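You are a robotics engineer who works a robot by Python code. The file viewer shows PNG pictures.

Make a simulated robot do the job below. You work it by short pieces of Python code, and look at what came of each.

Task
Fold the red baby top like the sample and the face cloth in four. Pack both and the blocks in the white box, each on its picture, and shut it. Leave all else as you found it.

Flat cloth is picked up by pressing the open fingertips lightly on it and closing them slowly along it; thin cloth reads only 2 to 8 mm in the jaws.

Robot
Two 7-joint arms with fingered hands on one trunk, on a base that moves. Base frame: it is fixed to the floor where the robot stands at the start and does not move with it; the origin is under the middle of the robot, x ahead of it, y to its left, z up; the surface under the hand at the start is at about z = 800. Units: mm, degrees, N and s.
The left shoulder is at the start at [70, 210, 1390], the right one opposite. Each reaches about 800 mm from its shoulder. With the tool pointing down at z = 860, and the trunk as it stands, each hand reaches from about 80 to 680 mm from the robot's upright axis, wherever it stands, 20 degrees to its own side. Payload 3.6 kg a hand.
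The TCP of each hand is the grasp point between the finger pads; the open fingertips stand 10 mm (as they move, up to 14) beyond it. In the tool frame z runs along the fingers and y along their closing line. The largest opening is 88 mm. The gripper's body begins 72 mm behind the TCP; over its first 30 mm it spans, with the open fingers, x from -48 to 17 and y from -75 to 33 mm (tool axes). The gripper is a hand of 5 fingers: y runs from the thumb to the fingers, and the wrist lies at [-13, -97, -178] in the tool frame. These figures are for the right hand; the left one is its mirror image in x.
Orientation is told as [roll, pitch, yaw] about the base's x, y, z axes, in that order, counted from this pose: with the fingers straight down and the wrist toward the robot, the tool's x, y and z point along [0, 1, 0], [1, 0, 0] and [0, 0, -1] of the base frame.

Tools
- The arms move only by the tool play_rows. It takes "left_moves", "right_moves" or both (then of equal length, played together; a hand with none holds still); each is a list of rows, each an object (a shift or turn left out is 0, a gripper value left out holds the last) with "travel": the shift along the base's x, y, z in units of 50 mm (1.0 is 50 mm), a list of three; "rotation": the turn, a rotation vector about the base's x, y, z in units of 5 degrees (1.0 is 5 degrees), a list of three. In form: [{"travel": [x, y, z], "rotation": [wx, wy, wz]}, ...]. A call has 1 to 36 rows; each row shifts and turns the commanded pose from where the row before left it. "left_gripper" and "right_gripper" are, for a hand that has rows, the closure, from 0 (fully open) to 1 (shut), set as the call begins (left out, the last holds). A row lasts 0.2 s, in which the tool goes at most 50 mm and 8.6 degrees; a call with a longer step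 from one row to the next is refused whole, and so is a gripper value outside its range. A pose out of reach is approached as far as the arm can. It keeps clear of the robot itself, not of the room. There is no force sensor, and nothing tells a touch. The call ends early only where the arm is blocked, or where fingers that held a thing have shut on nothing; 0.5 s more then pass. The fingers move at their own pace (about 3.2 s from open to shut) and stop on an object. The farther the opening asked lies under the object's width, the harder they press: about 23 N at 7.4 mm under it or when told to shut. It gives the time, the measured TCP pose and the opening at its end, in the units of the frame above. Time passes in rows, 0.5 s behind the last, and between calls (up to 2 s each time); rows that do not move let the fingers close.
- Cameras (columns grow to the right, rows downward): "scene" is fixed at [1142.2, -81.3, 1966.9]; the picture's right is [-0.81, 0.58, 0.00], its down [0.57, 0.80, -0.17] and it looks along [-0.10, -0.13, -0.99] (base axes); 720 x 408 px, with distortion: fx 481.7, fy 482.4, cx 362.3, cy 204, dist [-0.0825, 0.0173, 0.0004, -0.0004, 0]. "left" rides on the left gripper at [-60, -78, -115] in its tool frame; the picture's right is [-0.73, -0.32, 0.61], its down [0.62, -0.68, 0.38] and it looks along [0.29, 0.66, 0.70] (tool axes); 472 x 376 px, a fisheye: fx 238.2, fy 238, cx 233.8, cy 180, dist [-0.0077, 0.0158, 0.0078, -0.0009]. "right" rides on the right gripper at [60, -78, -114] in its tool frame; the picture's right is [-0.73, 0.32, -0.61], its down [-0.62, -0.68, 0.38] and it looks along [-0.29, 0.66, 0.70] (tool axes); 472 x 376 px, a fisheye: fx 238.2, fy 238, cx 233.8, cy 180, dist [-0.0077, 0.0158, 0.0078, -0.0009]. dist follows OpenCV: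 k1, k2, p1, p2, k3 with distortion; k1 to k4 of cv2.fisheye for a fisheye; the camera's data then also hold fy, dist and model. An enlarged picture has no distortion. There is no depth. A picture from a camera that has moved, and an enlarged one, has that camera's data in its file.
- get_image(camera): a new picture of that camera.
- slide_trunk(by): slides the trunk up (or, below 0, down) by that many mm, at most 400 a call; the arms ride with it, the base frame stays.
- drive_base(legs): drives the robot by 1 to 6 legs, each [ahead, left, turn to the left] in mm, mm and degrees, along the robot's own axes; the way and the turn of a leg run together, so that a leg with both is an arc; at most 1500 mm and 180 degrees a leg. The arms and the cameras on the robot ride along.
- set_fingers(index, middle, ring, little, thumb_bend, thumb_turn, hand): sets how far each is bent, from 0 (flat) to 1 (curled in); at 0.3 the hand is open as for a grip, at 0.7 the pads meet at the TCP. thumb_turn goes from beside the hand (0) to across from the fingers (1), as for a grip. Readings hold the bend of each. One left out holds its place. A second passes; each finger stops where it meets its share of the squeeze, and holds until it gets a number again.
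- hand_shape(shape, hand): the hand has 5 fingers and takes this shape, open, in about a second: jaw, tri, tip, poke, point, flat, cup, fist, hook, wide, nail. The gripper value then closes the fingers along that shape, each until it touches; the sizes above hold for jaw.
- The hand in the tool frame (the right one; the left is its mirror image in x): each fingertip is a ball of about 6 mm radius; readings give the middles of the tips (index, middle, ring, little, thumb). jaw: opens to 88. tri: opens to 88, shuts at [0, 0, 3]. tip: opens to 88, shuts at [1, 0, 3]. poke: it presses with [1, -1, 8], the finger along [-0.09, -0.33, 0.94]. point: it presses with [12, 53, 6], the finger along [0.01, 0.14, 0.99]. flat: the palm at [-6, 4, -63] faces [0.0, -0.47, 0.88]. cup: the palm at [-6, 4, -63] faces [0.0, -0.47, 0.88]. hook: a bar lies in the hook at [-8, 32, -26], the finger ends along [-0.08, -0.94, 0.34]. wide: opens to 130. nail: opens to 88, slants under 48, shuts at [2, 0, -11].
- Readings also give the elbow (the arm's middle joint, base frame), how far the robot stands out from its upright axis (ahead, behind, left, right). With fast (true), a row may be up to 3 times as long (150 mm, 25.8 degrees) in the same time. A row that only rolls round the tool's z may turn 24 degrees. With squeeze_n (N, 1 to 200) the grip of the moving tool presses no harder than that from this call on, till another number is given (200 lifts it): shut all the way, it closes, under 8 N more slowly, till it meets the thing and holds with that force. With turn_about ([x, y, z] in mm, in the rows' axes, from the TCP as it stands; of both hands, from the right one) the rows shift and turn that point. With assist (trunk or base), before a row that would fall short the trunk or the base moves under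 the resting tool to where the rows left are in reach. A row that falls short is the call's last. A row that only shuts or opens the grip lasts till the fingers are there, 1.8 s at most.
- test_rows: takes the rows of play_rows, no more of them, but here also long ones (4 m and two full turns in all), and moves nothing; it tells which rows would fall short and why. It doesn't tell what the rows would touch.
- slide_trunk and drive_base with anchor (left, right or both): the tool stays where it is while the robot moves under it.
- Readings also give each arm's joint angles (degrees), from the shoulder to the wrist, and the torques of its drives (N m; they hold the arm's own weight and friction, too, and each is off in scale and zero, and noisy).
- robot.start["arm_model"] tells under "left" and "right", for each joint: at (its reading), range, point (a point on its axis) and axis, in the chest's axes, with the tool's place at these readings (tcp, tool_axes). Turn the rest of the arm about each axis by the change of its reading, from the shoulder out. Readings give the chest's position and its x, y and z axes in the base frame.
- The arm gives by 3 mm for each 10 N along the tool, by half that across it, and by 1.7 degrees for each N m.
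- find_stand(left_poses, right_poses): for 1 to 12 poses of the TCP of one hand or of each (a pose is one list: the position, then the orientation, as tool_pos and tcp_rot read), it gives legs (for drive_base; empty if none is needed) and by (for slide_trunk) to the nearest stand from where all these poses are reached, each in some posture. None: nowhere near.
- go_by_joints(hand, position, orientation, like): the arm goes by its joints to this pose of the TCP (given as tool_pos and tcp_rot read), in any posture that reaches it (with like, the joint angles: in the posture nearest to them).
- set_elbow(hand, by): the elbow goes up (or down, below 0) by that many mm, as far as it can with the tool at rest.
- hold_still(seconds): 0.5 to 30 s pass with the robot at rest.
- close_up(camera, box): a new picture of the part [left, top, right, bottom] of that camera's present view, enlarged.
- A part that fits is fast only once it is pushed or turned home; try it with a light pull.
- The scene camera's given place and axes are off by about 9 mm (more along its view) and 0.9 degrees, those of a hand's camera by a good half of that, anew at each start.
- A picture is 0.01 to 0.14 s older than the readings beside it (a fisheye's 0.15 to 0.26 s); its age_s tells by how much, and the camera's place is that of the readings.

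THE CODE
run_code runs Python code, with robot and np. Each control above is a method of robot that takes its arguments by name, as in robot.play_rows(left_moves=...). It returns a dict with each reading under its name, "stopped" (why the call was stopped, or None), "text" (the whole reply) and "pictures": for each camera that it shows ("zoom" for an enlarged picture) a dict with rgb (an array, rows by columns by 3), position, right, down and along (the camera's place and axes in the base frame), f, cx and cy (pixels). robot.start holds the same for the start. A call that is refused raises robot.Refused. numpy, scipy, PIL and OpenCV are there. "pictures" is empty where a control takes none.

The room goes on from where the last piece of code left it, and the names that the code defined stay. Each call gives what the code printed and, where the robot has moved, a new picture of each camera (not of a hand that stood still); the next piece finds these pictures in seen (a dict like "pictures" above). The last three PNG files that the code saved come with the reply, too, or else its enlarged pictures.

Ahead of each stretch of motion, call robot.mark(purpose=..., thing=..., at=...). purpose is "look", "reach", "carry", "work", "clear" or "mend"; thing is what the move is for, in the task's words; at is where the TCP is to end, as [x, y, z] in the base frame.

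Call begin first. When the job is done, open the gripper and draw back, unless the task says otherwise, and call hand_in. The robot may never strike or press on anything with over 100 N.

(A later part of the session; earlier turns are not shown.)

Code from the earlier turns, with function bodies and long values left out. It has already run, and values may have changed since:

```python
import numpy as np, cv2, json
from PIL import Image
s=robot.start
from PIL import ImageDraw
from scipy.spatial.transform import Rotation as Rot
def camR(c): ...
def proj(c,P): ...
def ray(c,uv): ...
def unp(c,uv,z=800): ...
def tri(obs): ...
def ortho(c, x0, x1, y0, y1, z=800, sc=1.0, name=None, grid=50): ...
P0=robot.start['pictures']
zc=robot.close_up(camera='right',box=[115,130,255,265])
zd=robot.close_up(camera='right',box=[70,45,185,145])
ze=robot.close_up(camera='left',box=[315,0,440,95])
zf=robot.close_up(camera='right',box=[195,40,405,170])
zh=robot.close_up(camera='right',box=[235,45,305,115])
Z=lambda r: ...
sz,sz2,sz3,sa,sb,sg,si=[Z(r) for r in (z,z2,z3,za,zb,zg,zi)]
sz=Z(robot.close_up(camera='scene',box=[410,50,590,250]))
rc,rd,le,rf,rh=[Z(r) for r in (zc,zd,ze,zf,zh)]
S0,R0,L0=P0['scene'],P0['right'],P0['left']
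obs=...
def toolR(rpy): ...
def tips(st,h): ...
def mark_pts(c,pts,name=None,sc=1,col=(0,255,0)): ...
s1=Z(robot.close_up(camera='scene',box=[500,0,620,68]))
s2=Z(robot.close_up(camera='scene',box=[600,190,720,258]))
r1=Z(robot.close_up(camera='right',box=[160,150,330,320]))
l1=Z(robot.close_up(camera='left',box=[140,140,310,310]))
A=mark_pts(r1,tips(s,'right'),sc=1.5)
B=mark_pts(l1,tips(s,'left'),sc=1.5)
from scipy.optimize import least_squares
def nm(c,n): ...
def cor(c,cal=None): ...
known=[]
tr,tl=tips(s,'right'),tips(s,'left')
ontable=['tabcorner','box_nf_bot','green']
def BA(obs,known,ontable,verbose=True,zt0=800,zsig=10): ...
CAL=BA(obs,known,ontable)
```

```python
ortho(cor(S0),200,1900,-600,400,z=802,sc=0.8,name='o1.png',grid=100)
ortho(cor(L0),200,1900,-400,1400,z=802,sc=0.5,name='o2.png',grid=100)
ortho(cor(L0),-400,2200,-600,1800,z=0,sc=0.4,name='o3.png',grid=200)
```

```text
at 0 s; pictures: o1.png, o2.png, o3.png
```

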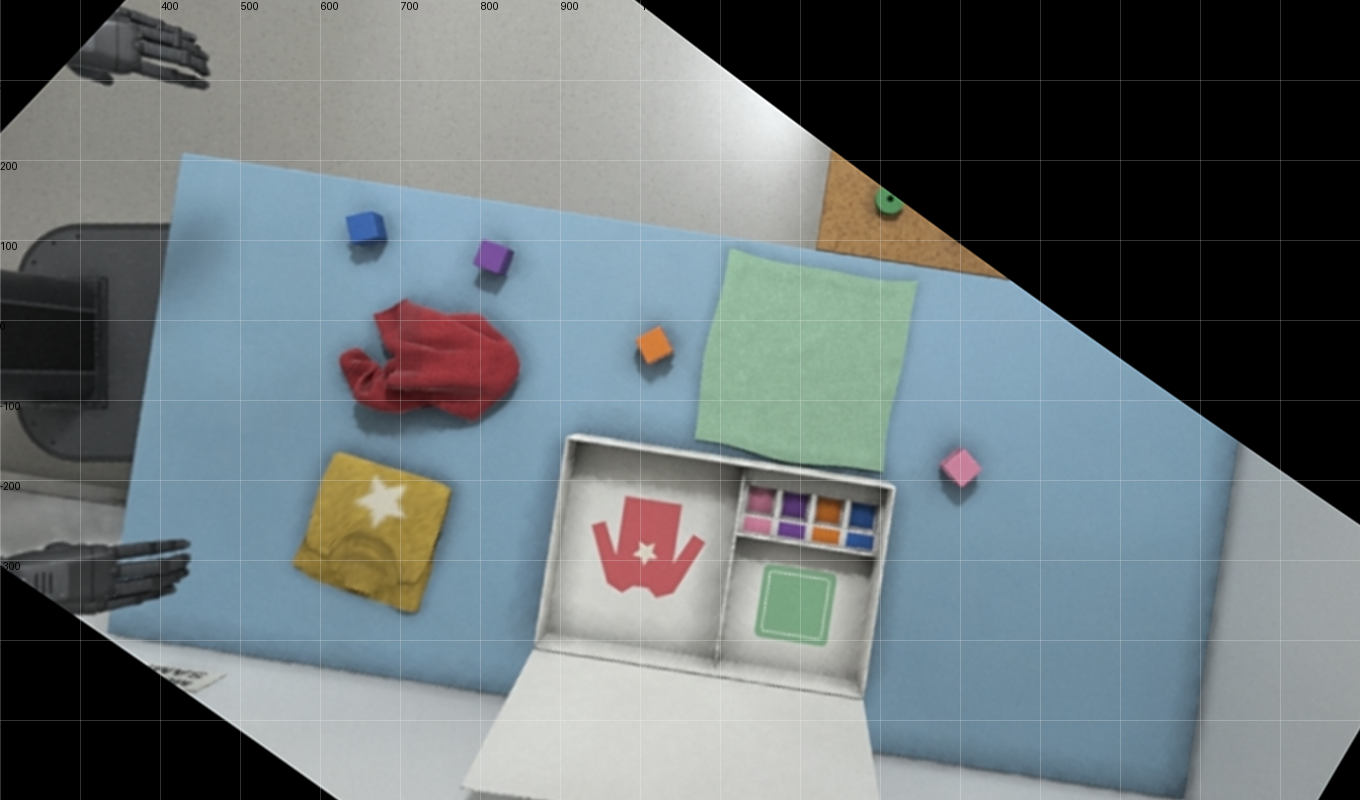

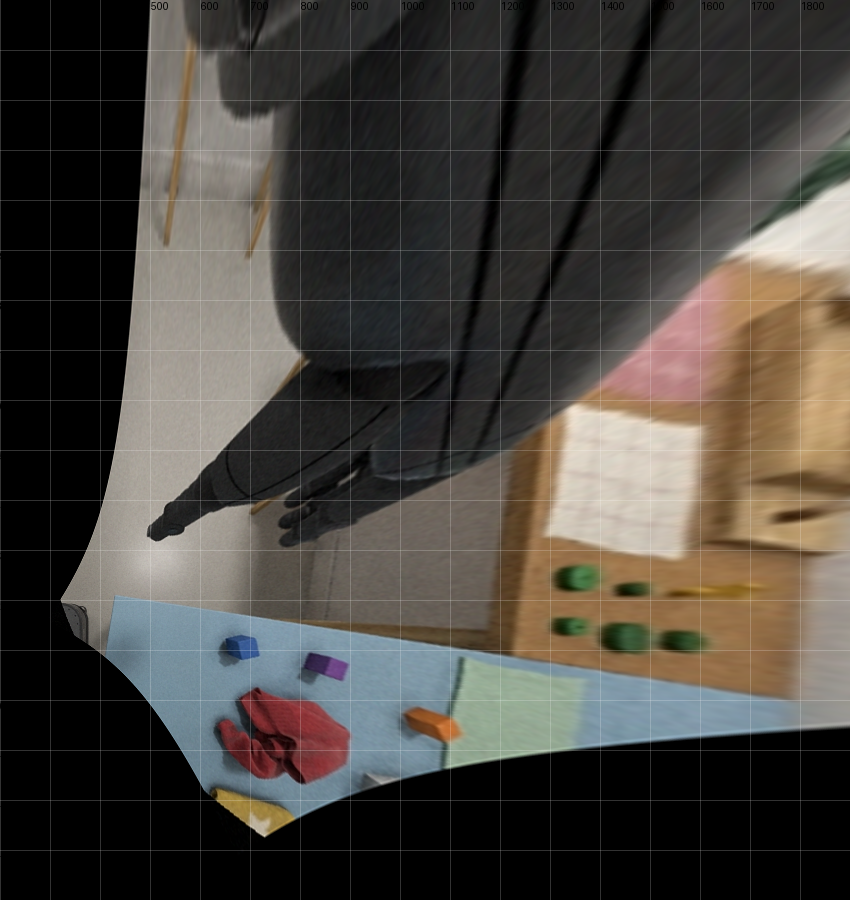

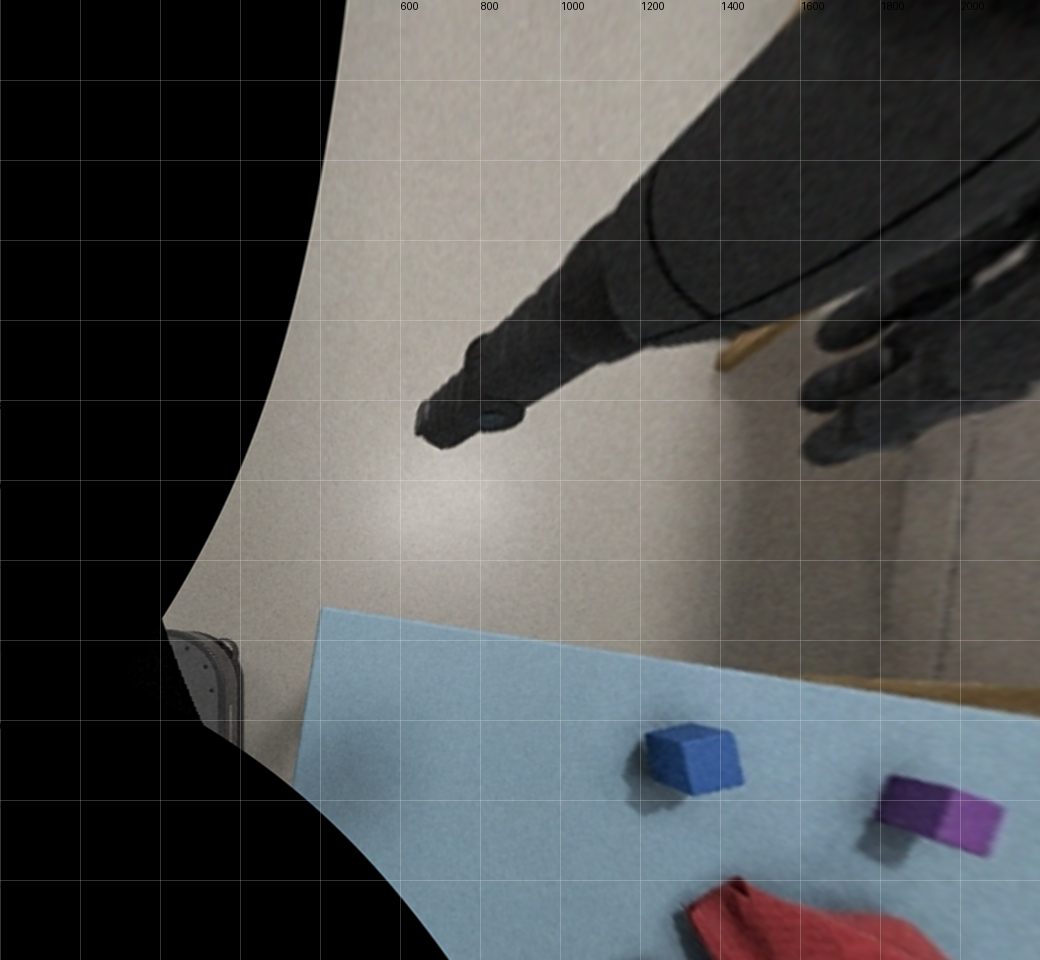

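```python
TH=-8.7;RT=Rot.from_euler('z',TH,degrees=True).as_matrix();OT=np.array([429.,209.,0])
def t2b(p): return np.asarray(p,float)@RT.T+OT
def b2t(p): return (np.asarray(p,float)-OT)@RT
BASE0=np.array([[0,1,0],[1,0,0],[0,0,-1.]]).T
def ori(yaw=0,pitch=0,roll=0):
    # table frame: first roll about ahead axis, pitch about left axis (negative = fingers point forward), then yaw
    return RT@Rot.from_euler('xyz',[roll,pitch,yaw],degrees=True).as_matrix()@BASE0
def rpyT(R): return Rot.from_matrix(RT.T@R@BASE0.T).as_euler('xyz',degrees=True)
ST=dict(s);ZT=803.
CMD={}
def sync(h=None):
    for k in ([h] if h else ['left','right']): CMD[k]=(np.array(ST[k+'_tool_pos'],float),toolR(ST[k+'_tcp_rot']))
sync()
def upd(r,show=True):
    ST.update({k:v for k,v in r.items() if k!='pictures'})
    if show: report()
    return r
def report():
    if ST.get('stopped'): print('STOPPED:',ST['stopped'])
    for h in ('left','right'):
        print(h,'T',b2t(ST[h+'_tool_pos']).round(1),'rpy',rpyT(toolR(ST[h+'_tcp_rot'])).round(1),'err',((np.array(ST[h+'_tool_pos'])-CMD[h][0])@RT).round(1),'w',ST[h+'_gripper_width'],'elb',b2t(ST[h+'_elbow']).round(0),'q',np.round(ST[h+'_joint angles']).astype(int).tolist())
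    x,y,hd=ST['robot x, y, heading'];print('t',ST['t'],'base T',b2t([x,y,0])[:2].round(0),round(hd-TH,1),'chest z',ST['chest position'][2])
def tag(c,n):
    c['name']=n
    if n!='scene': c['T']=toolR(ST[n+'_tcp_rot'])
    return c
def pic(n): return tag(robot.get_image(camera=n)['pictures'][n],n)
def zoom(n,box): return tag(robot.close_up(camera=n,box=[int(round(b)) for b in box])['pictures']['zoom'],n)
def zoomat(n,pT,half,full=None):
    c=full or pic(n);u,v=proj(cor(c),t2b(pT));H,W=c['rgb'].shape[:2];hy=half*(H/W if n=='scene' else 1)
    u=np.clip(u,half,W-half);v=np.clip(v,hy,H-hy)
    return zoom(n,[u-half,v-hy,u+half,v+hy])
def unpT(c,uv,z=None): return b2t(unp(cor(c),uv,ZT if z is None else z))
def triT(o):
    p,e=tri([(cor(c),uv) for c,uv in o]);return b2t(p).round(1),e
def orthoT(cs,a0,a1,b0,b1,z=None,sc=2.0,name='o.png',grid=50,pts=None,gain=1.0):
    z=ZT if z is None else z
    A,B=np.meshgrid(np.arange(a0,a1,1/sc),np.arange(b1,b0,-1/sc));P=t2b(np.stack([A,B,np.full_like(A,z)],-1))
    im=np.zeros(A.shape+(3,),np.uint8)
    for c in (cs if isinstance(cs,list) else [cs]):
        uv=proj(cor(c),P).astype(np.float32);H,W=c['rgb'].shape[:2]
        m=(uv[...,0]>=0)&(uv[...,0]<=W-1)&(uv[...,1]>=0)&(uv[...,1]<=H-1)
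        im[m]=cv2.remap(c['rgb'],uv[...,0],uv[...,1],cv2.INTER_CUBIC,borderMode=cv2.BORDER_REPLICATE)[m]
    raw=im.copy()
    I=Image.fromarray(np.clip(im*gain,0,255).astype(np.uint8));D=ImageDraw.Draw(I,'RGBA')
    if grid:
        for x in np.arange(np.ceil(a0/grid)*grid,a1,grid):
            D.line([((x-a0)*sc,0),((x-a0)*sc,I.size[1])],fill=(255,255,255,45));D.text(((x-a0)*sc+2,0),str(int(x)),fill=(255,255,0,255))
        for y in np.arange(np.ceil(b0/grid)*grid,b1,grid):
            D.line([(0,(b1-y)*sc),(I.size[0],(b1-y)*sc)],fill=(255,255,255,45));D.text((0,(b1-y)*sc),str(int(y)),fill=(255,255,0,255))
    if pts is not None:
        for p in pts:
            u,v=(p[0]-a0)*sc,(b1-p[1])*sc;D.ellipse([u-3,v-3,u+3,v+3],outline=(0,255,0,255))
    if name:I.save(name)
    return raw
def topview(a0,a1,b0,b1,z=None,sc=2.0,name='o.png',half=75,**k):
    f=pic('scene');cs=[f];step=half*1.9
    na=int(np.ceil((a1-a0)/step));nb=int(np.ceil((b1-b0)/step))
    for i in range(na):
        for j in range(nb):
            cs.append(zoomat('scene',[a0+(i+.5)*(a1-a0)/na,b0+(j+.5)*(b1-b0)/nb,ZT],half,f))
    orthoT(cs,a0,a1,b0,b1,z,sc,name,**k);return cs
for k in ('hemc1','hemc2','hemc3','cuff','samp1','samp2','box_nf_top','box_ff_top','box_fb_top','lid1','lid2','tab1','tab2'):print(k,triT(obs[k]))
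cs0=topview(150,550,-560,20,sc=1.8,gain=1.2)
```

```text
hemc1 (array([ 268.8, -163. ,  811. ]), [0.9, 1.7, 1.0])
hemc2 (array([ 304.1, -136.4,  806.3]), [0.6, 0.9, 0.7])
hemc3 (array([ 320.7, -241.2,  878.4]), [2.9, 3.3, 1.1])
cuff (array([ 254. , -205.4,  808.4]), [0.2, 0.2])
samp1 (array([ 375.2, -521.6,  803.6]), [0.6, 0.6])
samp2 (array([ 213.6, -483.2,  810.5]), [0.5, 0.5])
box_nf_top (array([ 539.8, -272.6,  864.3]), [1.1, 1.4, 0.5])
box_ff_top (array([ 930.2, -273.1,  860.4]), [0.3, 0.3])
box_fb_top (array([ 930.6, -524.4,  860.8]), [1.1, 1.1])
lid1 (array([ 537.1, -579. , 1109.4]), [0.6, 0.6])
lid2 (array([ 929.5, -581.4, 1108.4]), [1.0, 1.0])
tab1 (array([ 709.7, -584.2, 1131.6]), [0.3, 0.3])
tab2 (array([ 758.6, -585.2, 1130.8]), [0.4, 0.4])
at 0 s; pictures: o.png
```

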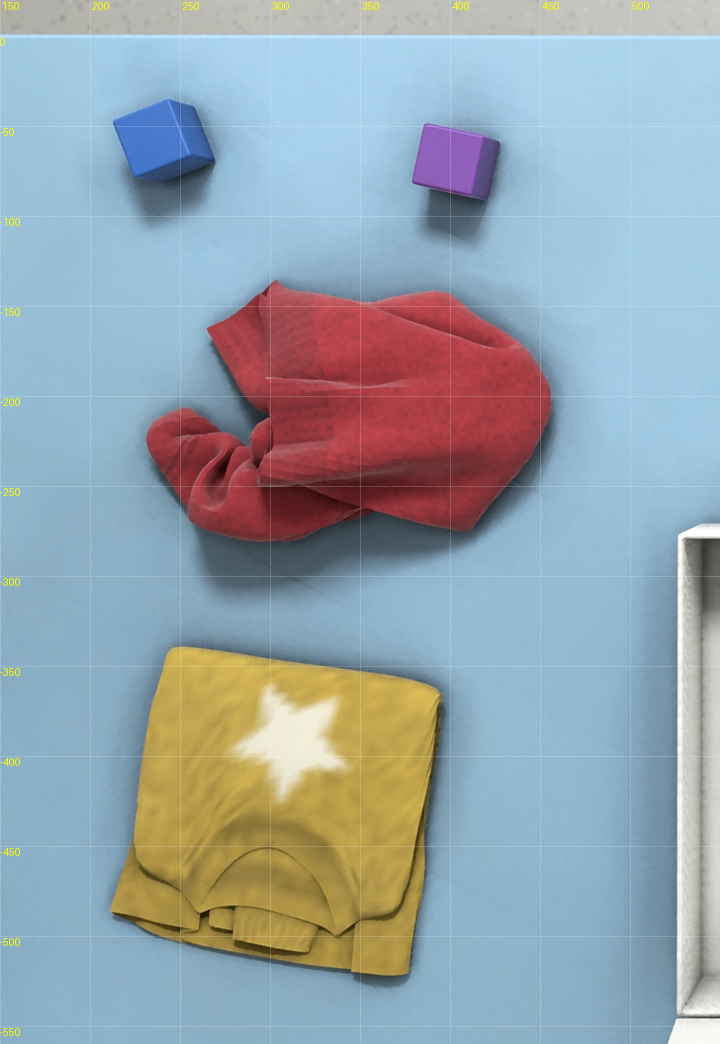

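```python
from scipy.interpolate import PchipInterpolator
from scipy.spatial.transform import Slerp
def plan(L=None,R=None,v=40,w=7.5,ease=True,n=None,lin=False):
    W={h:p for h,p in (('left',L),('right',R)) if p}
    P={};Q={}
    for h,ps in W.items():
        pp=[b2t(CMD[h][0])];qq=[CMD[h][1]]
        for p,r in ps:
            pp.append(pp[-1] if p is None else np.array(p,float));qq.append(qq[-1] if r is None else r)
        P[h]=np.array(pp);Q[h]=Rot.from_matrix(np.array(qq))
    m=len(next(iter(P.values())));assert all(len(p)==m for p in P.values())
    seg=[max(1e-3,max(max(np.linalg.norm(P[h][i+1]-P[h][i])/v,np.degrees((Q[h][i+1]*Q[h][i].inv()).magnitude())/w) for h in W)) for i in range(m-1)]
    u=np.r_[0,np.cumsum(seg)];N=n or max(1,int(np.ceil(u[-1]+(1 if ease and u[-1]>1.5 else 0))))
    while True:
        sp=np.ones(N)
        if ease and N>=3: sp[0]=sp[-1]=.5
        t=np.r_[0,np.cumsum(sp)]/sp.sum()*u[-1];t[-1]=u[-1];out={};ok=True;traj={}
        for h in W:
            p=np.stack([np.interp(t,u,P[h][:,k]) for k in range(3)],1) if lin else PchipInterpolator(u,P[h])(t)
            q=Slerp(u,Q[h])(t);dp=np.diff(p,axis=0)@RT.T;dq=(q[1:]*q[:-1].inv()).as_rotvec(degrees=True)
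            if np.linalg.norm(dp,axis=1).max()>49.5 or np.linalg.norm(dq,axis=1).max()>8.5: ok=False
            out[h+'_moves']=[{'travel':(a/50).tolist(),'rotation':(b/5).tolist()} for a,b in zip(dp,dq)];traj[h]=(p,q)
        if ok:return out,traj
        N+=1
def test(L=None,R=None,**k):
    rows,_=plan(L,R,**k);n=len(next(iter(rows.values())))
    if n>36: rows,_=plan(L,R,n=36,v=50,w=8.5)
    r=robot.test_rows(**rows);print(n,'rows:',r['text']);return r
def go(L=None,R=None,gl=None,gr=None,hold=0,show=True,extra={},**k):
    rows,traj=plan(L,R,**k)
    for h in rows: rows[h]+=[{'travel':[0,0,0]}]*hold
    n=len(next(iter(rows.values())))
    for i in range(0,n,36):
        kw={h:r[i:i+36] for h,r in rows.items()};kw.update(extra)
        if gl is not None:kw['left_gripper']=float(gl)
        if gr is not None:kw['right_gripper']=float(gr)
        r=robot.play_rows(**kw);upd(r,False)
        if r['stopped']:break
    for h in traj: CMD[h]=(t2b(traj[h][0][-1]),traj[h][1][-1].as_matrix())
    if show or r['stopped']:report()
    if r['stopped']: print(r['text'][:500]);sync()
    return r
def mark(purpose,thing,pT): robot.mark(purpose=purpose,thing=thing,at=[round(float(x),1) for x in t2b(pT)])
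def leg_to(aT,bT,hT,frm=None):
    x,y,hd=frm or ST['robot x, y, heading'];tgt=t2b([aT,bT,0]);dh=hT+TH-hd
    d=Rot.from_euler('z',-(hd+dh/2),degrees=True).apply(tgt-[x,y,0]);k=np.sinc(np.radians(dh)/2/np.pi)
    return [float(d[0]/k),float(d[1]/k),float(dh)],(tgt[0],tgt[1],hT+TH)
def g_of(wd): return 1-wd/88.
lg,_=leg_to(-225,-185,0);print(lg)
mark('reach','red baby top',[285,-185,1000])
r=robot.drive_base(legs=[lg]);upd(r,False);sync();report();print(r['text'])
```

```text
[167.96104544614116, 74.3246293751376, -8.6]
STOPPED: stopped in leg 1: the robot was blocked (the scanner: something stands in the base's way); the commanded pose is now the measured one
left T [279.7  55.8 992.5] rpy [-0.1  0.1  0.2] err [0. 0. 0.] w 87.6 elb [ -82.  195. 1147.] q [13, 36, -26, 105, 20, -67, 32]
right T [ 278.9 -430.  1020.4] rpy [0.  0.1 0.3] err [0. 0. 0.] w 87.6 elb [ -93. -468. 1098.] q [8, 14, -2, 109, 11, -79, 6]
t 5.9 base T [-233. -185.] 0.3 chest z 1389.5
t: 5.9
left_tool_pos: [713.9, 221.9, 992.5]
left_tcp_rot: [-0.1, 0.1, -8.5]
left_gripper_width: 87.6
left_shape: jaw
left_bend: [0.3, 0.3, 0.3, 0.3, 0.3, 0.97]
left_fingertips: [[-5.8, 48.7, 1.6], [9.5, 50.6, 3.6], [24.2, 50.2, 0.4], [36.1, 47.6, -15.8], [-0.1, -50.2, 1.5]]
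left_joint angles: [13.3, 36.0, -25.6, 104.7, 19.8, -67.1, 31.9]
left_joint torques: [8.94, 4.91, 4.05, 3.81, -0.29, 0.41, 0.02]
left_elbow: [377.0, 414.0, 1147.0]
right_tool_pos: [639.7, -258.2, 1020.4]
right_tcp_rot: [0.0, 0.1, -8.4]
right_gripper_width: 87.6
right_shape: jaw
right_bend: [0.3, 0.3, 0.3, 0.3, 0.3, 0.97]
right_fingertips: [[4.7, 49.3, 3.0], [-8.6, 50.1, 3.8], [-23.0, 49.9, -0.7], [-35.8, 47.8, -16.3], [-0.2, -49.9, 0.8]]
right_joint angles: [7.8, 13.7, -1.6, 108.9, 11.3, -78.9, 5.9]
right_joint torques: [10.29, 2.33, 1.48, 6.74, -0.04, 0.44, 0.07]
right_elbow: [266.0, -239.0, 1098.0]
trunk travel left (down, up): [-925.0, 15.0]
robot x, y, heading: [171.1, 61.7, -8.4]
stands out: [580.0, 270.0, 460.0, 340.0]
chest position: [171.9, 59.9, 1389.5]
chest axes: [[0.9892, -0.1463, -0.0021], [0.1463, 0.9892, -0.0003], [0.0021, 0.0, 1.0]]
stopped in leg 1: the robot was blocked (the scanner: something stands in the base's way); the commanded pose is now the measured one
at 6 s; pictures: scene, right, left
```

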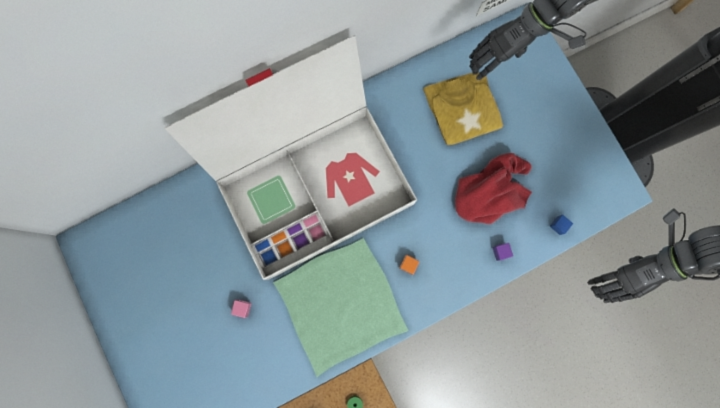

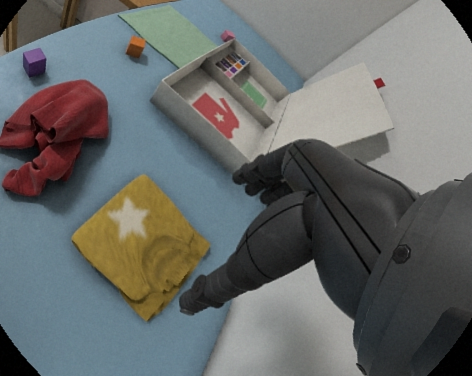

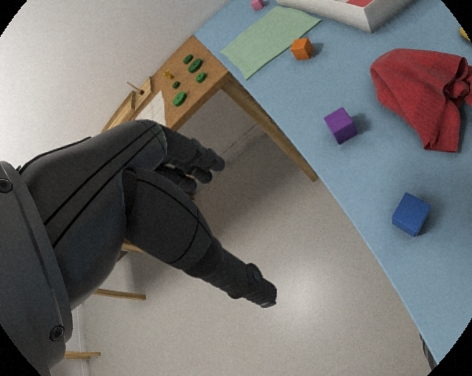

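```python
R1,L1,S1=pic('right'),pic('left'),pic('scene')
r2=zoom('right',[0,70,130,200]);l2=zoom('left',[352,35,472,160]);l3=zoom('left',[310,95,450,240])
test(L=[([310,-110,900],ori(-75))],R=[([322,-250,940],ori(75))])
```

```text
12 rows: every row is in reach
left fingertips at the last pose, as now bent (base frame): [[718.0, 4.0, 899.0], [732.0, 5.0, 898.0], [746.0, 6.0, 901.0], [758.0, 10.0, 917.0], [712.0, 103.0, 900.0]]
right fingertips at the last pose, as now bent (base frame): [[723.0, -40.0, 939.0], [736.0, -45.0, 938.0], [749.0, -50.0, 941.0], [760.0, -57.0, 957.0], [688.0, -133.0, 940.0]]
at 6 s; pictures: scene, 040_zoom.png, 041_zoom.png, 042_zoom.png
```

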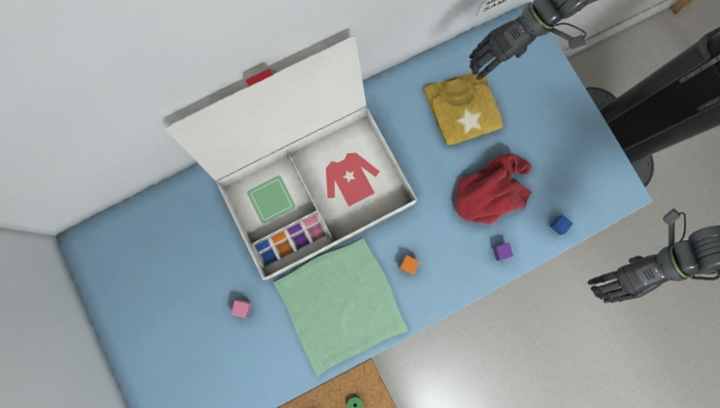

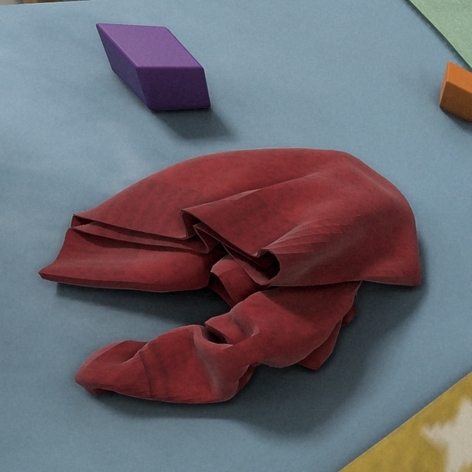

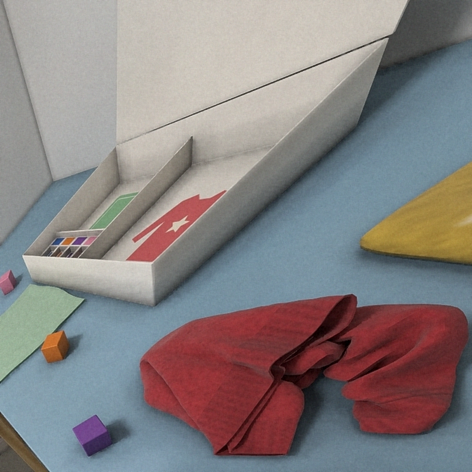

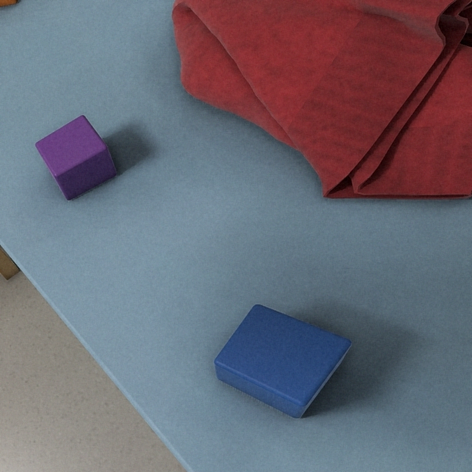

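```python
mark('reach','red baby top',[318,-118,880])
r=go(L=[([316,-118,880],ori(-78))],R=[([322,-252,925],ori(78))],gl=g_of(44),gr=g_of(44))
print(ST['left_fingertips'],ST['right_fingertips'])
R2,L2,S2=pic('right'),pic('left'),pic('scene')
r3=zoomat('right',[320,-225,865],80,R2);l4=zoomat('left',[315,-155,820],80,L2)
```

```text
left T [ 314.8 -117.7  880.8] rpy [  0.    0.  -78.2] err [-1.2  0.3  0.8] w 43.6 elb [  48.   68. 1172.] q [41, 12, -50, 45, 76, -55, -72]
right T [ 320.8 -251.9  925.5] rpy [ 0.2  0.  77.8] err [-1.2  0.1  0.5] w 43.6 elb [  36. -439. 1158.] q [36, 11, -34, 57, 61, -66, -66]
t 9.8 base T [-233. -185.] 0.3 chest z 1389.3
[[-4.2, 27.2, 2.6], [8.5, 28.1, 3.0], [22.6, 28.3, 0.0], [35.6, 29.6, -10.7], [0.4, -27.6, 3.0]] [[5.5, 27.0, 3.5], [-9.0, 28.5, 2.3], [-22.2, 28.4, 0.1], [-35.2, 29.6, -11.1], [-0.5, -28.7, 1.4]]
at 10 s; pictures: scene, right, left, 049_zoom.png, 050_zoom.png
```

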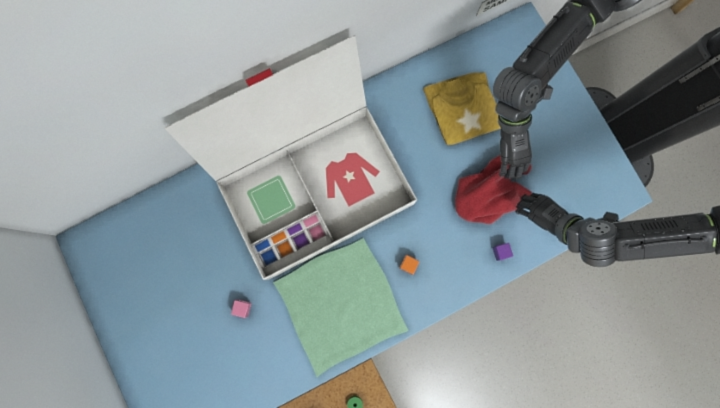

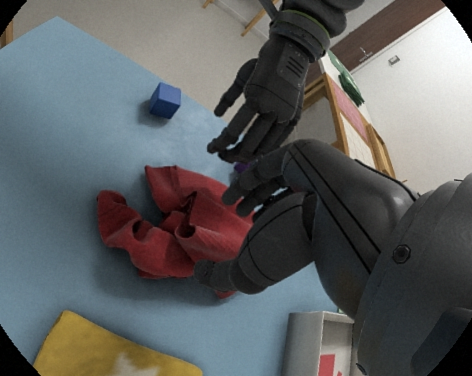

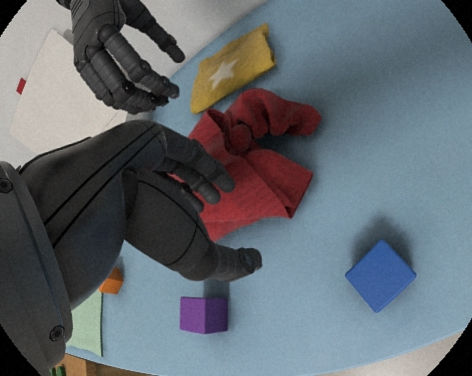

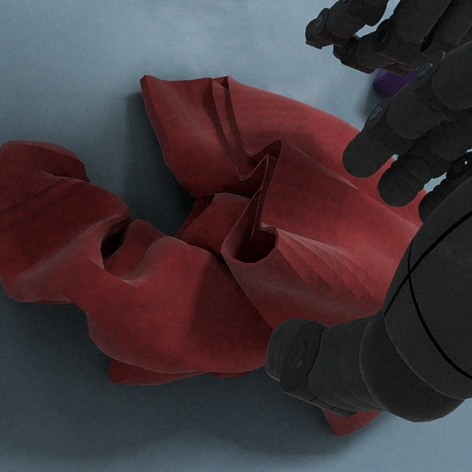

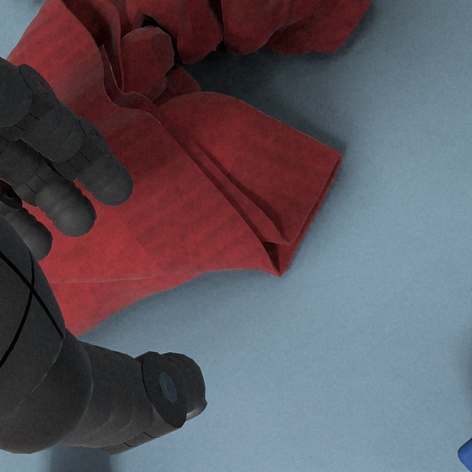

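```python
r4=zoom('right',[140,70,260,190]);l5=zoom('left',[110,20,220,130]);l6=zoom('left',[325,220,435,330])
tl2,tr2=tips(ST,'left'),tips(ST,'right')
mark_pts(cor(r4),tl2,'a.png',sc=2);mark_pts(cor(l5),tr2,'b.png',sc=2)
Image.fromarray(l6['rgb']).resize((944,944),Image.BICUBIC).save('c.png')
```

```text
at 10 s; pictures: a.png, b.png, c.png
```

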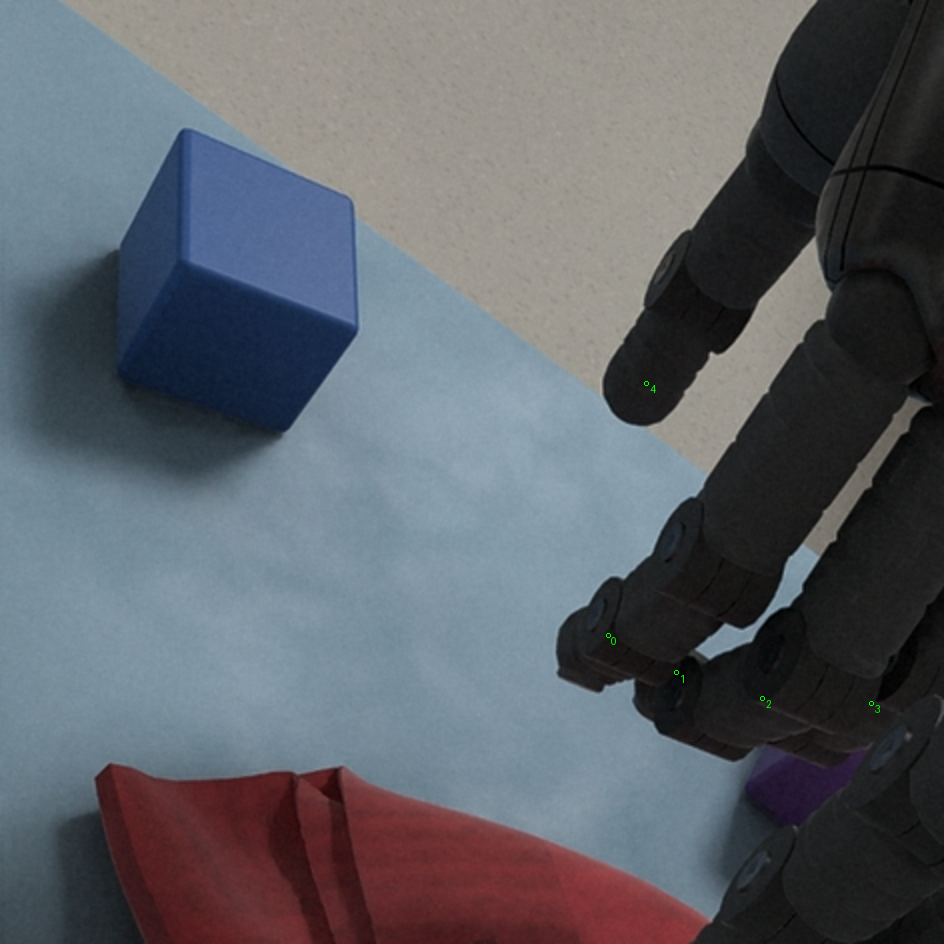

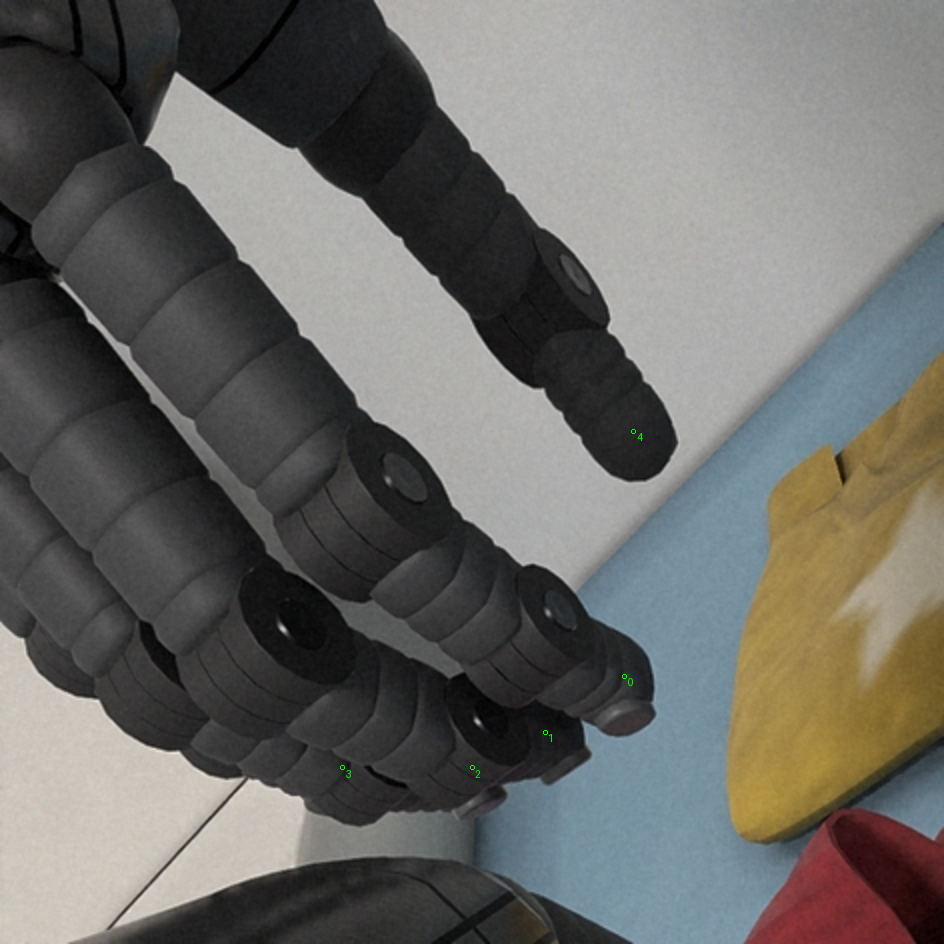

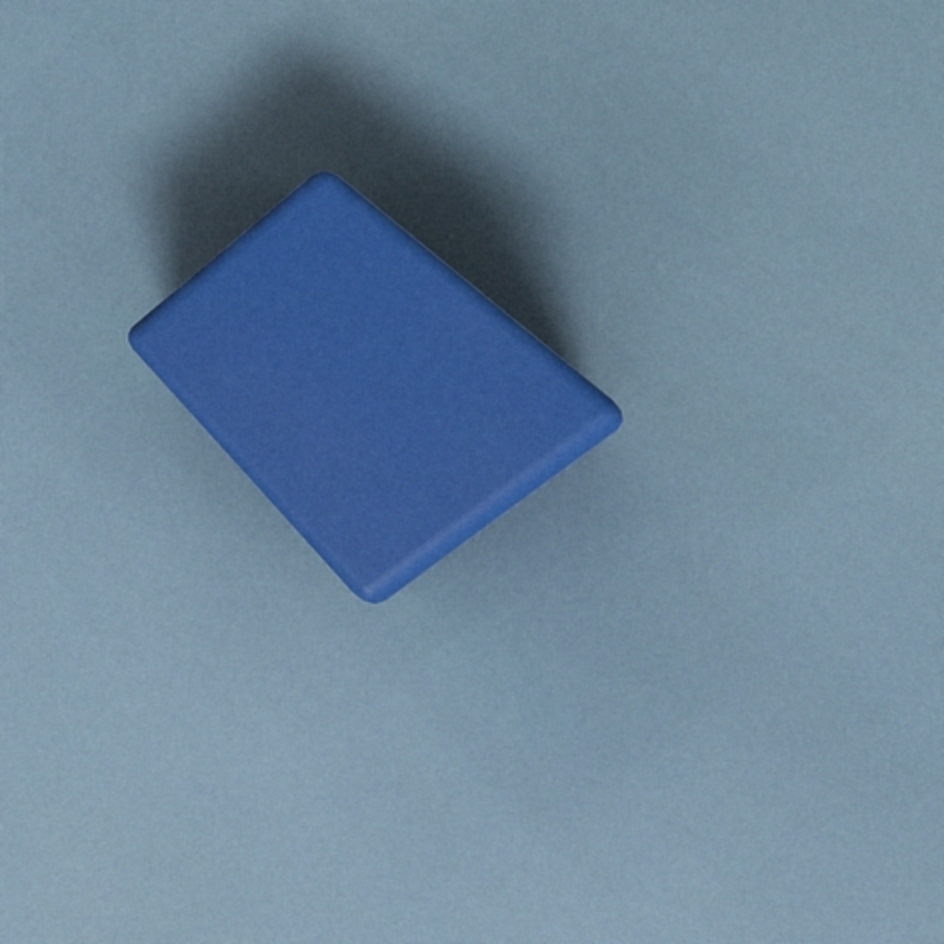

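```python
h2=lambda u,v:((u+.5)/2-.5,(v+.5)/2-.5)
known+=[(r4,h2(642,386),tl2[4],1.2),(r4,h2(596,645),tl2[0],1.5),(l5,h2(631,436),tr2[4],1.2),(l5,h2(615,683),tr2[0],1.5)]
known+=[(r3,(367,153),tr2[0],1.5),(r3,(403,180),tr2[1],1.5),(l4,(106,180),tl2[0],1.5),(l4,(70,210),tl2[1],1.5)]
rr_=[h2(*p) for p in [(186,129),(352,198),(358,328),(183,262)]];ll_=[h2(*p) for p in [(325,171),(622,417),(372,602),(129,336)]]
for i,p in enumerate(rr_):
    P=unpT(r4,p,835);j=np.argmin([np.linalg.norm(unpT(l6,q,835)-P) for q in ll_]);obs['blue%d'%i]=[(r4,p),(l6,ll_[j])]
obs['A']=[(r4,h2(108,766)),(l4,(341,155)),(r2,(39,273)),(sb,(519,225))]
obs['Af']=[(r4,h2(344,767)),(l4,(280,274)),(r2,(73,214)),(l3,(323,196)),(sb,(486,296))]
obs['box_nf_top']+= [(l2,(152,263))];obs['box_nf_bot']+=[(l2,(155,306))];obs['box_ff_top']+=[(l2,(22,255))];obs['box_fb_top']+=[(l2,(115,147))]
obs['box_nb_top']=[(l2,(388,38)),(sz2,(471,137))]
obs['ridge']=[(r3,(279,141)),(r2,(182,210)),(sb,(446,211)),(rd,(238,190))]
obs.pop('hemc3');obs.pop('hemc1');obs.pop('hemc2');obs.pop('cuff')
CAL=BA(obs,known,ontable)
for k in ('A','Af','ridge','blue0','blue1','blue2','blue3'):print(k,triT(obs[k]))
top=[triT(obs['blue%d'%i])[0] for i in range(4)]
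for uv,t in ((h2(117,374),top[3]),(h2(287,433),top[2])):
    zs=np.arange(790,815,.25);d=[np.linalg.norm(unpT(r4,uv,z)[:2]-t[:2]) for z in zs];print('bottom z',zs[np.argmin(d)],min(d))
print('B',triT([(r3,(275,229)),(r2,(262,250)),(rd,(305,237))]),triT([(r3,(245,262)),(r2,(278,268)),(rd,(320,252))]),triT([(r3,(220,249)),(r2,(268,281)),(rd,(298,277))]))
print('seamA',triT([(r3,(190,195)),(l4,(205,92))]))
```

```text
scene [-5.79  8.3  -7.51  0.68 -0.07 -0.61]
left [ 0.96 -0.31  3.15  0.65 -0.   -0.25]
right [-0.64  2.91 -8.16 -0.25 -0.07 -0.87]
table z 802.0 cost 22.715419312505333
tabcorner [428.3 209.1 800.6] [0.3, 0.3]
box_nf_top [ 922.3 -142.8  862.8] [0.7, 1.9, 1.0, 0.7]
box_nf_bot [ 921.7 -142.9  800.6] [1.6, 1.1, 0.6]
box_ff_top [1309.5 -202.7  862.3] [0.2, 1.5, 1.4]
box_fb_top [1272.2 -451.9  862.2] [1.0, 0.8, 0.2]
div_top [1133.3 -178.3  839.5] [0.6, 0.6]
div2_top [1295.  -287.   840.4] [0.2, 0.2]
tab1 [1043.8 -476.5 1134.6] [0.3, 0.3]
tab2 [1092.  -484.9 1133.9] [0.3, 0.3]
lid1 [ 873.7 -445.4 1112. ] [0.6, 0.6]
lid2 [1261.7 -507.1 1111.6] [1.1, 1.1]
samp1 [ 722.  -365.3  803. ] [0.8, 0.8]
samp2 [ 567.1 -302.7  808.6] [0.6, 0.6]
green [1113.9   88.5  805.4] [2.0, 2.0, 2.7]
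lab_blue_a [1287.9 -281.9  830.7] [0.3, 0.3]
lab_blue_b [1290.6 -264.3  831.5] [0.6, 0.6]
blue0 [646.6 125.2 831.3] [0.1, 0.1]
blue1 [678.2 132.4 831.8] [0.2, 0.2]
blue2 [685.3 100.1 832.7] [0.3, 0.3]
blue3 [653.6  92.9 832.5] [0.1, 0.1]
A [670.5   7.2 809.4] [0.2, 0.4, 0.6, 0.6]
Af [709.7  28.4 804. ] [0.3, 0.6, 0.5, 0.4, 0.8]
box_nb_top [ 881.6 -389.3  863.4] [0.2, 0.2]
ridge [717.7 -27.5 858.9] [1.5, 0.3, 1.8, 1.3]
A (array([ 269.2, -163. ,  809.4]), [0.2, 0.4, 0.6, 0.6])
Af (array([ 304.8, -136.1,  804. ]), [0.3, 0.6, 0.5, 0.4, 0.8])
ridge (array([ 321.1, -190.1,  858.9]), [1.5, 0.3, 1.8, 1.3])
blue0 (array([227.8, -49.9, 831.3]), [0.1, 0.1])
blue1 (array([258. , -38.1, 831.8]), [0.2, 0.2])
blue2 (array([269.9, -68.9, 832.7]), [0.3, 0.3])
blue3 (array([239.5, -80.8, 832.5]), [0.1, 0.1])
bottom z 800.0 0.33356893368901575
bottom z 799.75 0.40961281176004355
B (array([ 324.4, -231.7,  870.4]), [0.2, 0.4, 0.2]) (array([ 314.6, -249.3,  881.8]), [1.9, 1.9, 1.6]) (array([ 315.7, -240.7,  855. ]), [2.6, 2.5, 0.9])
seamA (array([ 304.7, -210. ,  819. ]), [0.9, 0.9])
at 10 s; pictures: none, as the robot has not moved
```

```python
ZT=800.
mark('reach','red baby top',[282,-164,809])
r=robot.hand_shape(shape='tip',hand='left');upd(r,False);print(ST['left_fingertips'],ST['left_gripper_width'])
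r=go(L=[([284,-158,848],ori(-57)),([282,-164,826],ori(-57))],gl=g_of(34),v=12,w=4,hold=2)
print(ST['left_fingertips'])
L3=pic('left');l7=zoomat('left',[285,-165,812],70,L3)
tl=tips(ST,'left');print(b2t(tl).round(1))
mark_pts(cor(l7),np.r_[tl[[0,4]],tl[[0,4]]*[1,1,0]+[0,0,806]],'a.png',sc=1.6)
```

```text
[[-0.3, 48.6, 1.3], [6.9, -2.9, -36.0], [21.2, -6.7, -44.2], [31.2, -8.4, -48.0], [0.1, -50.2, 2.0]] 88.0
left T [ 281.  -164.1  827.1] rpy [ -0.   -0.3 -56.8] err [-1.  -0.1  1.1] w 33.8 elb [   7.   54. 1136.] q [31, 10, -52, 52, 57, -36, -40]
right T [ 320.7 -252.1  925.4] rpy [ 0.2  0.  77.7] err [-1.3 -0.1  0.4] w 43.6 elb [  36. -439. 1158.] q [36, 11, -34, 57, 61, -66, -66]
t 13.2 base T [-233. -185.] 0.3 chest z 1389.3
[[-0.2, 22.8, 3.4], [6.9, -3.7, -40.3], [20.9, -5.8, -46.0], [30.5, -7.7, -52.0], [-0.1, -24.4, 2.1]]
[[ 293.3 -183.3  823.8]
 [ 284.6 -157.   867.4]
 [ 295.1 -147.6  873.1]
 [ 302.1 -140.7  879.1]
 [ 267.5 -143.7  824.9]]
at 13 s; pictures: scene, left, a.png
```

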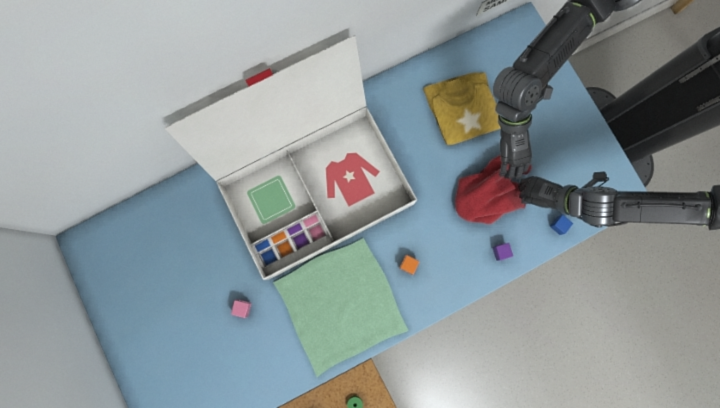

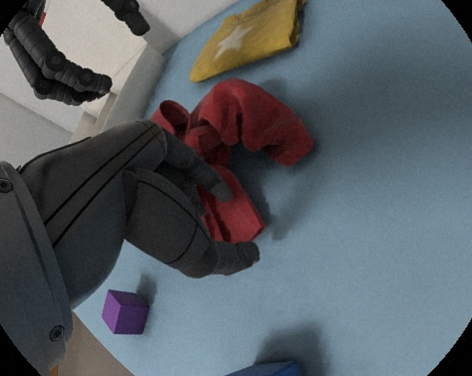

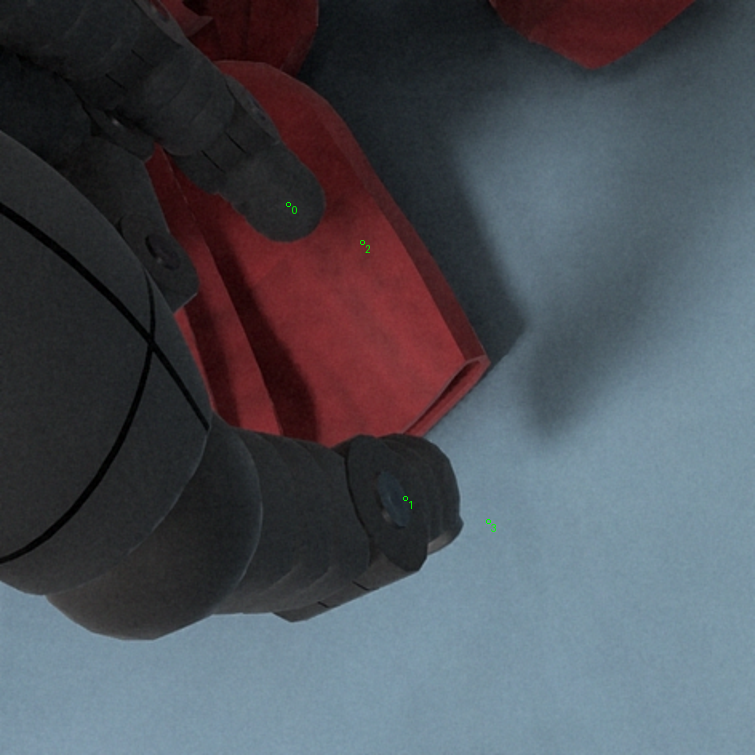

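```python
r=go(L=[([285,-161.5,808],None)],v=7,hold=1)
print(ST['left_fingertips'],ST['left_joint torques'])
r=go(L=[(None,None)],gl=1.0,n=1,hold=5)
print(ST['left_fingertips'],ST['left_joint torques'])
L3=pic('left');l7=zoomat('left',[285,-165,812],70,L3);R3=pic('right');r5=zoomat('right',[300,-190,830],70,R3)
```

```text
left T [ 284.2 -162.6  811. ] rpy [  0.   -0.6 -56.8] err [-0.8 -1.1  3. ] w 33.8 elb [  12.   38. 1138.] q [32, 7, -51, 43, 62, -33, -48]
right T [ 320.2 -252.3  925.5] rpy [ 0.2  0.  77.7] err [-1.8 -0.3  0.5] w 43.6 elb [  37. -438. 1159.] q [36, 11, -33, 56, 61, -66, -66]
t 14.6 base T [-233. -185.] 0.3 chest z 1389.4
[[0.0, 22.0, 3.2], [6.9, -3.7, -40.3], [20.9, -5.8, -46.0], [30.5, -7.7, -52.0], [-0.1, -24.4, 2.1]] [10.25, -0.86, 1.84, 1.37, -0.19, 0.13, -0.06]
left T [ 284.9 -162.9  811.7] rpy [  0.1  -0.5 -56.8] err [-0.1 -1.4  3.7] w 0.0 elb [  13.   37. 1139.] q [32, 7, -51, 43, 62, -34, -48]
right T [ 320.2 -252.3  925.7] rpy [ 0.2  0.  77.7] err [-1.8 -0.3  0.7] w 43.6 elb [  37. -438. 1159.] q [36, 11, -33, 56, 61, -66, -66]
t 18.6 base T [-233. -185.] 0.3 chest z 1389.4
[[-1.2, 6.9, 3.4], [6.8, -1.7, -48.9], [21.0, -3.0, -54.9], [31.2, -4.9, -59.2], [0.0, -5.3, 3.3]] [8.59, -0.12, 1.3, 1.26, -0.27, -0.14, -0.05]
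at 20 s; pictures: scene, left, 063_zoom.png, 065_zoom.png
```

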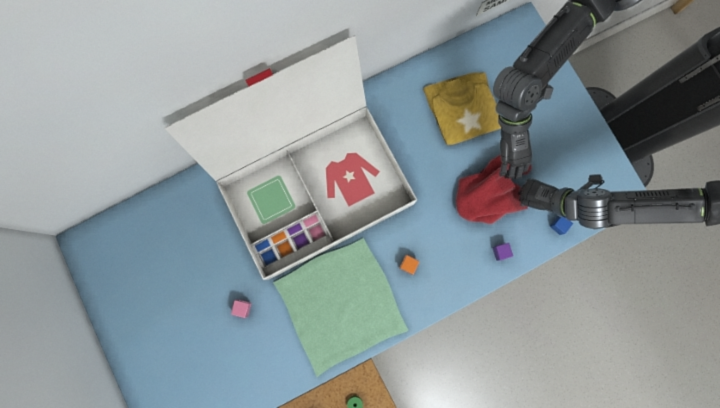

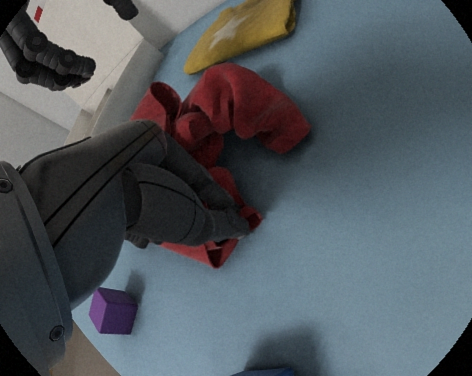

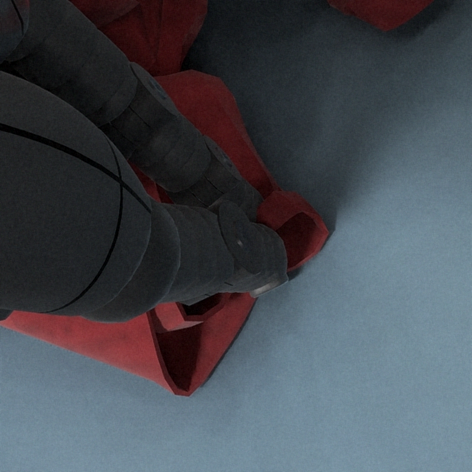

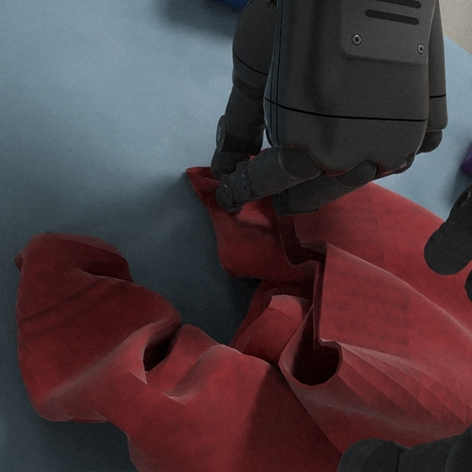

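```python
l8=zoom('left',[120,60,220,160])
B=t2b([[324.4,-231.7,870.4],[314.6,-249.3,881.8],[315.7,-240.7,855],[321.1,-190.1,858.9]])
A_=mark_pts(cor(l8),B,sc=1.5);B_=mark_pts(cor(r5),B,sc=1.5)
Image.fromarray(np.clip(np.hstack([np.array(A_),np.array(B_)])*1.5,0,255).astype(np.uint8)).save('a.png')
```

```text
at 20 s; pictures: a.png
```

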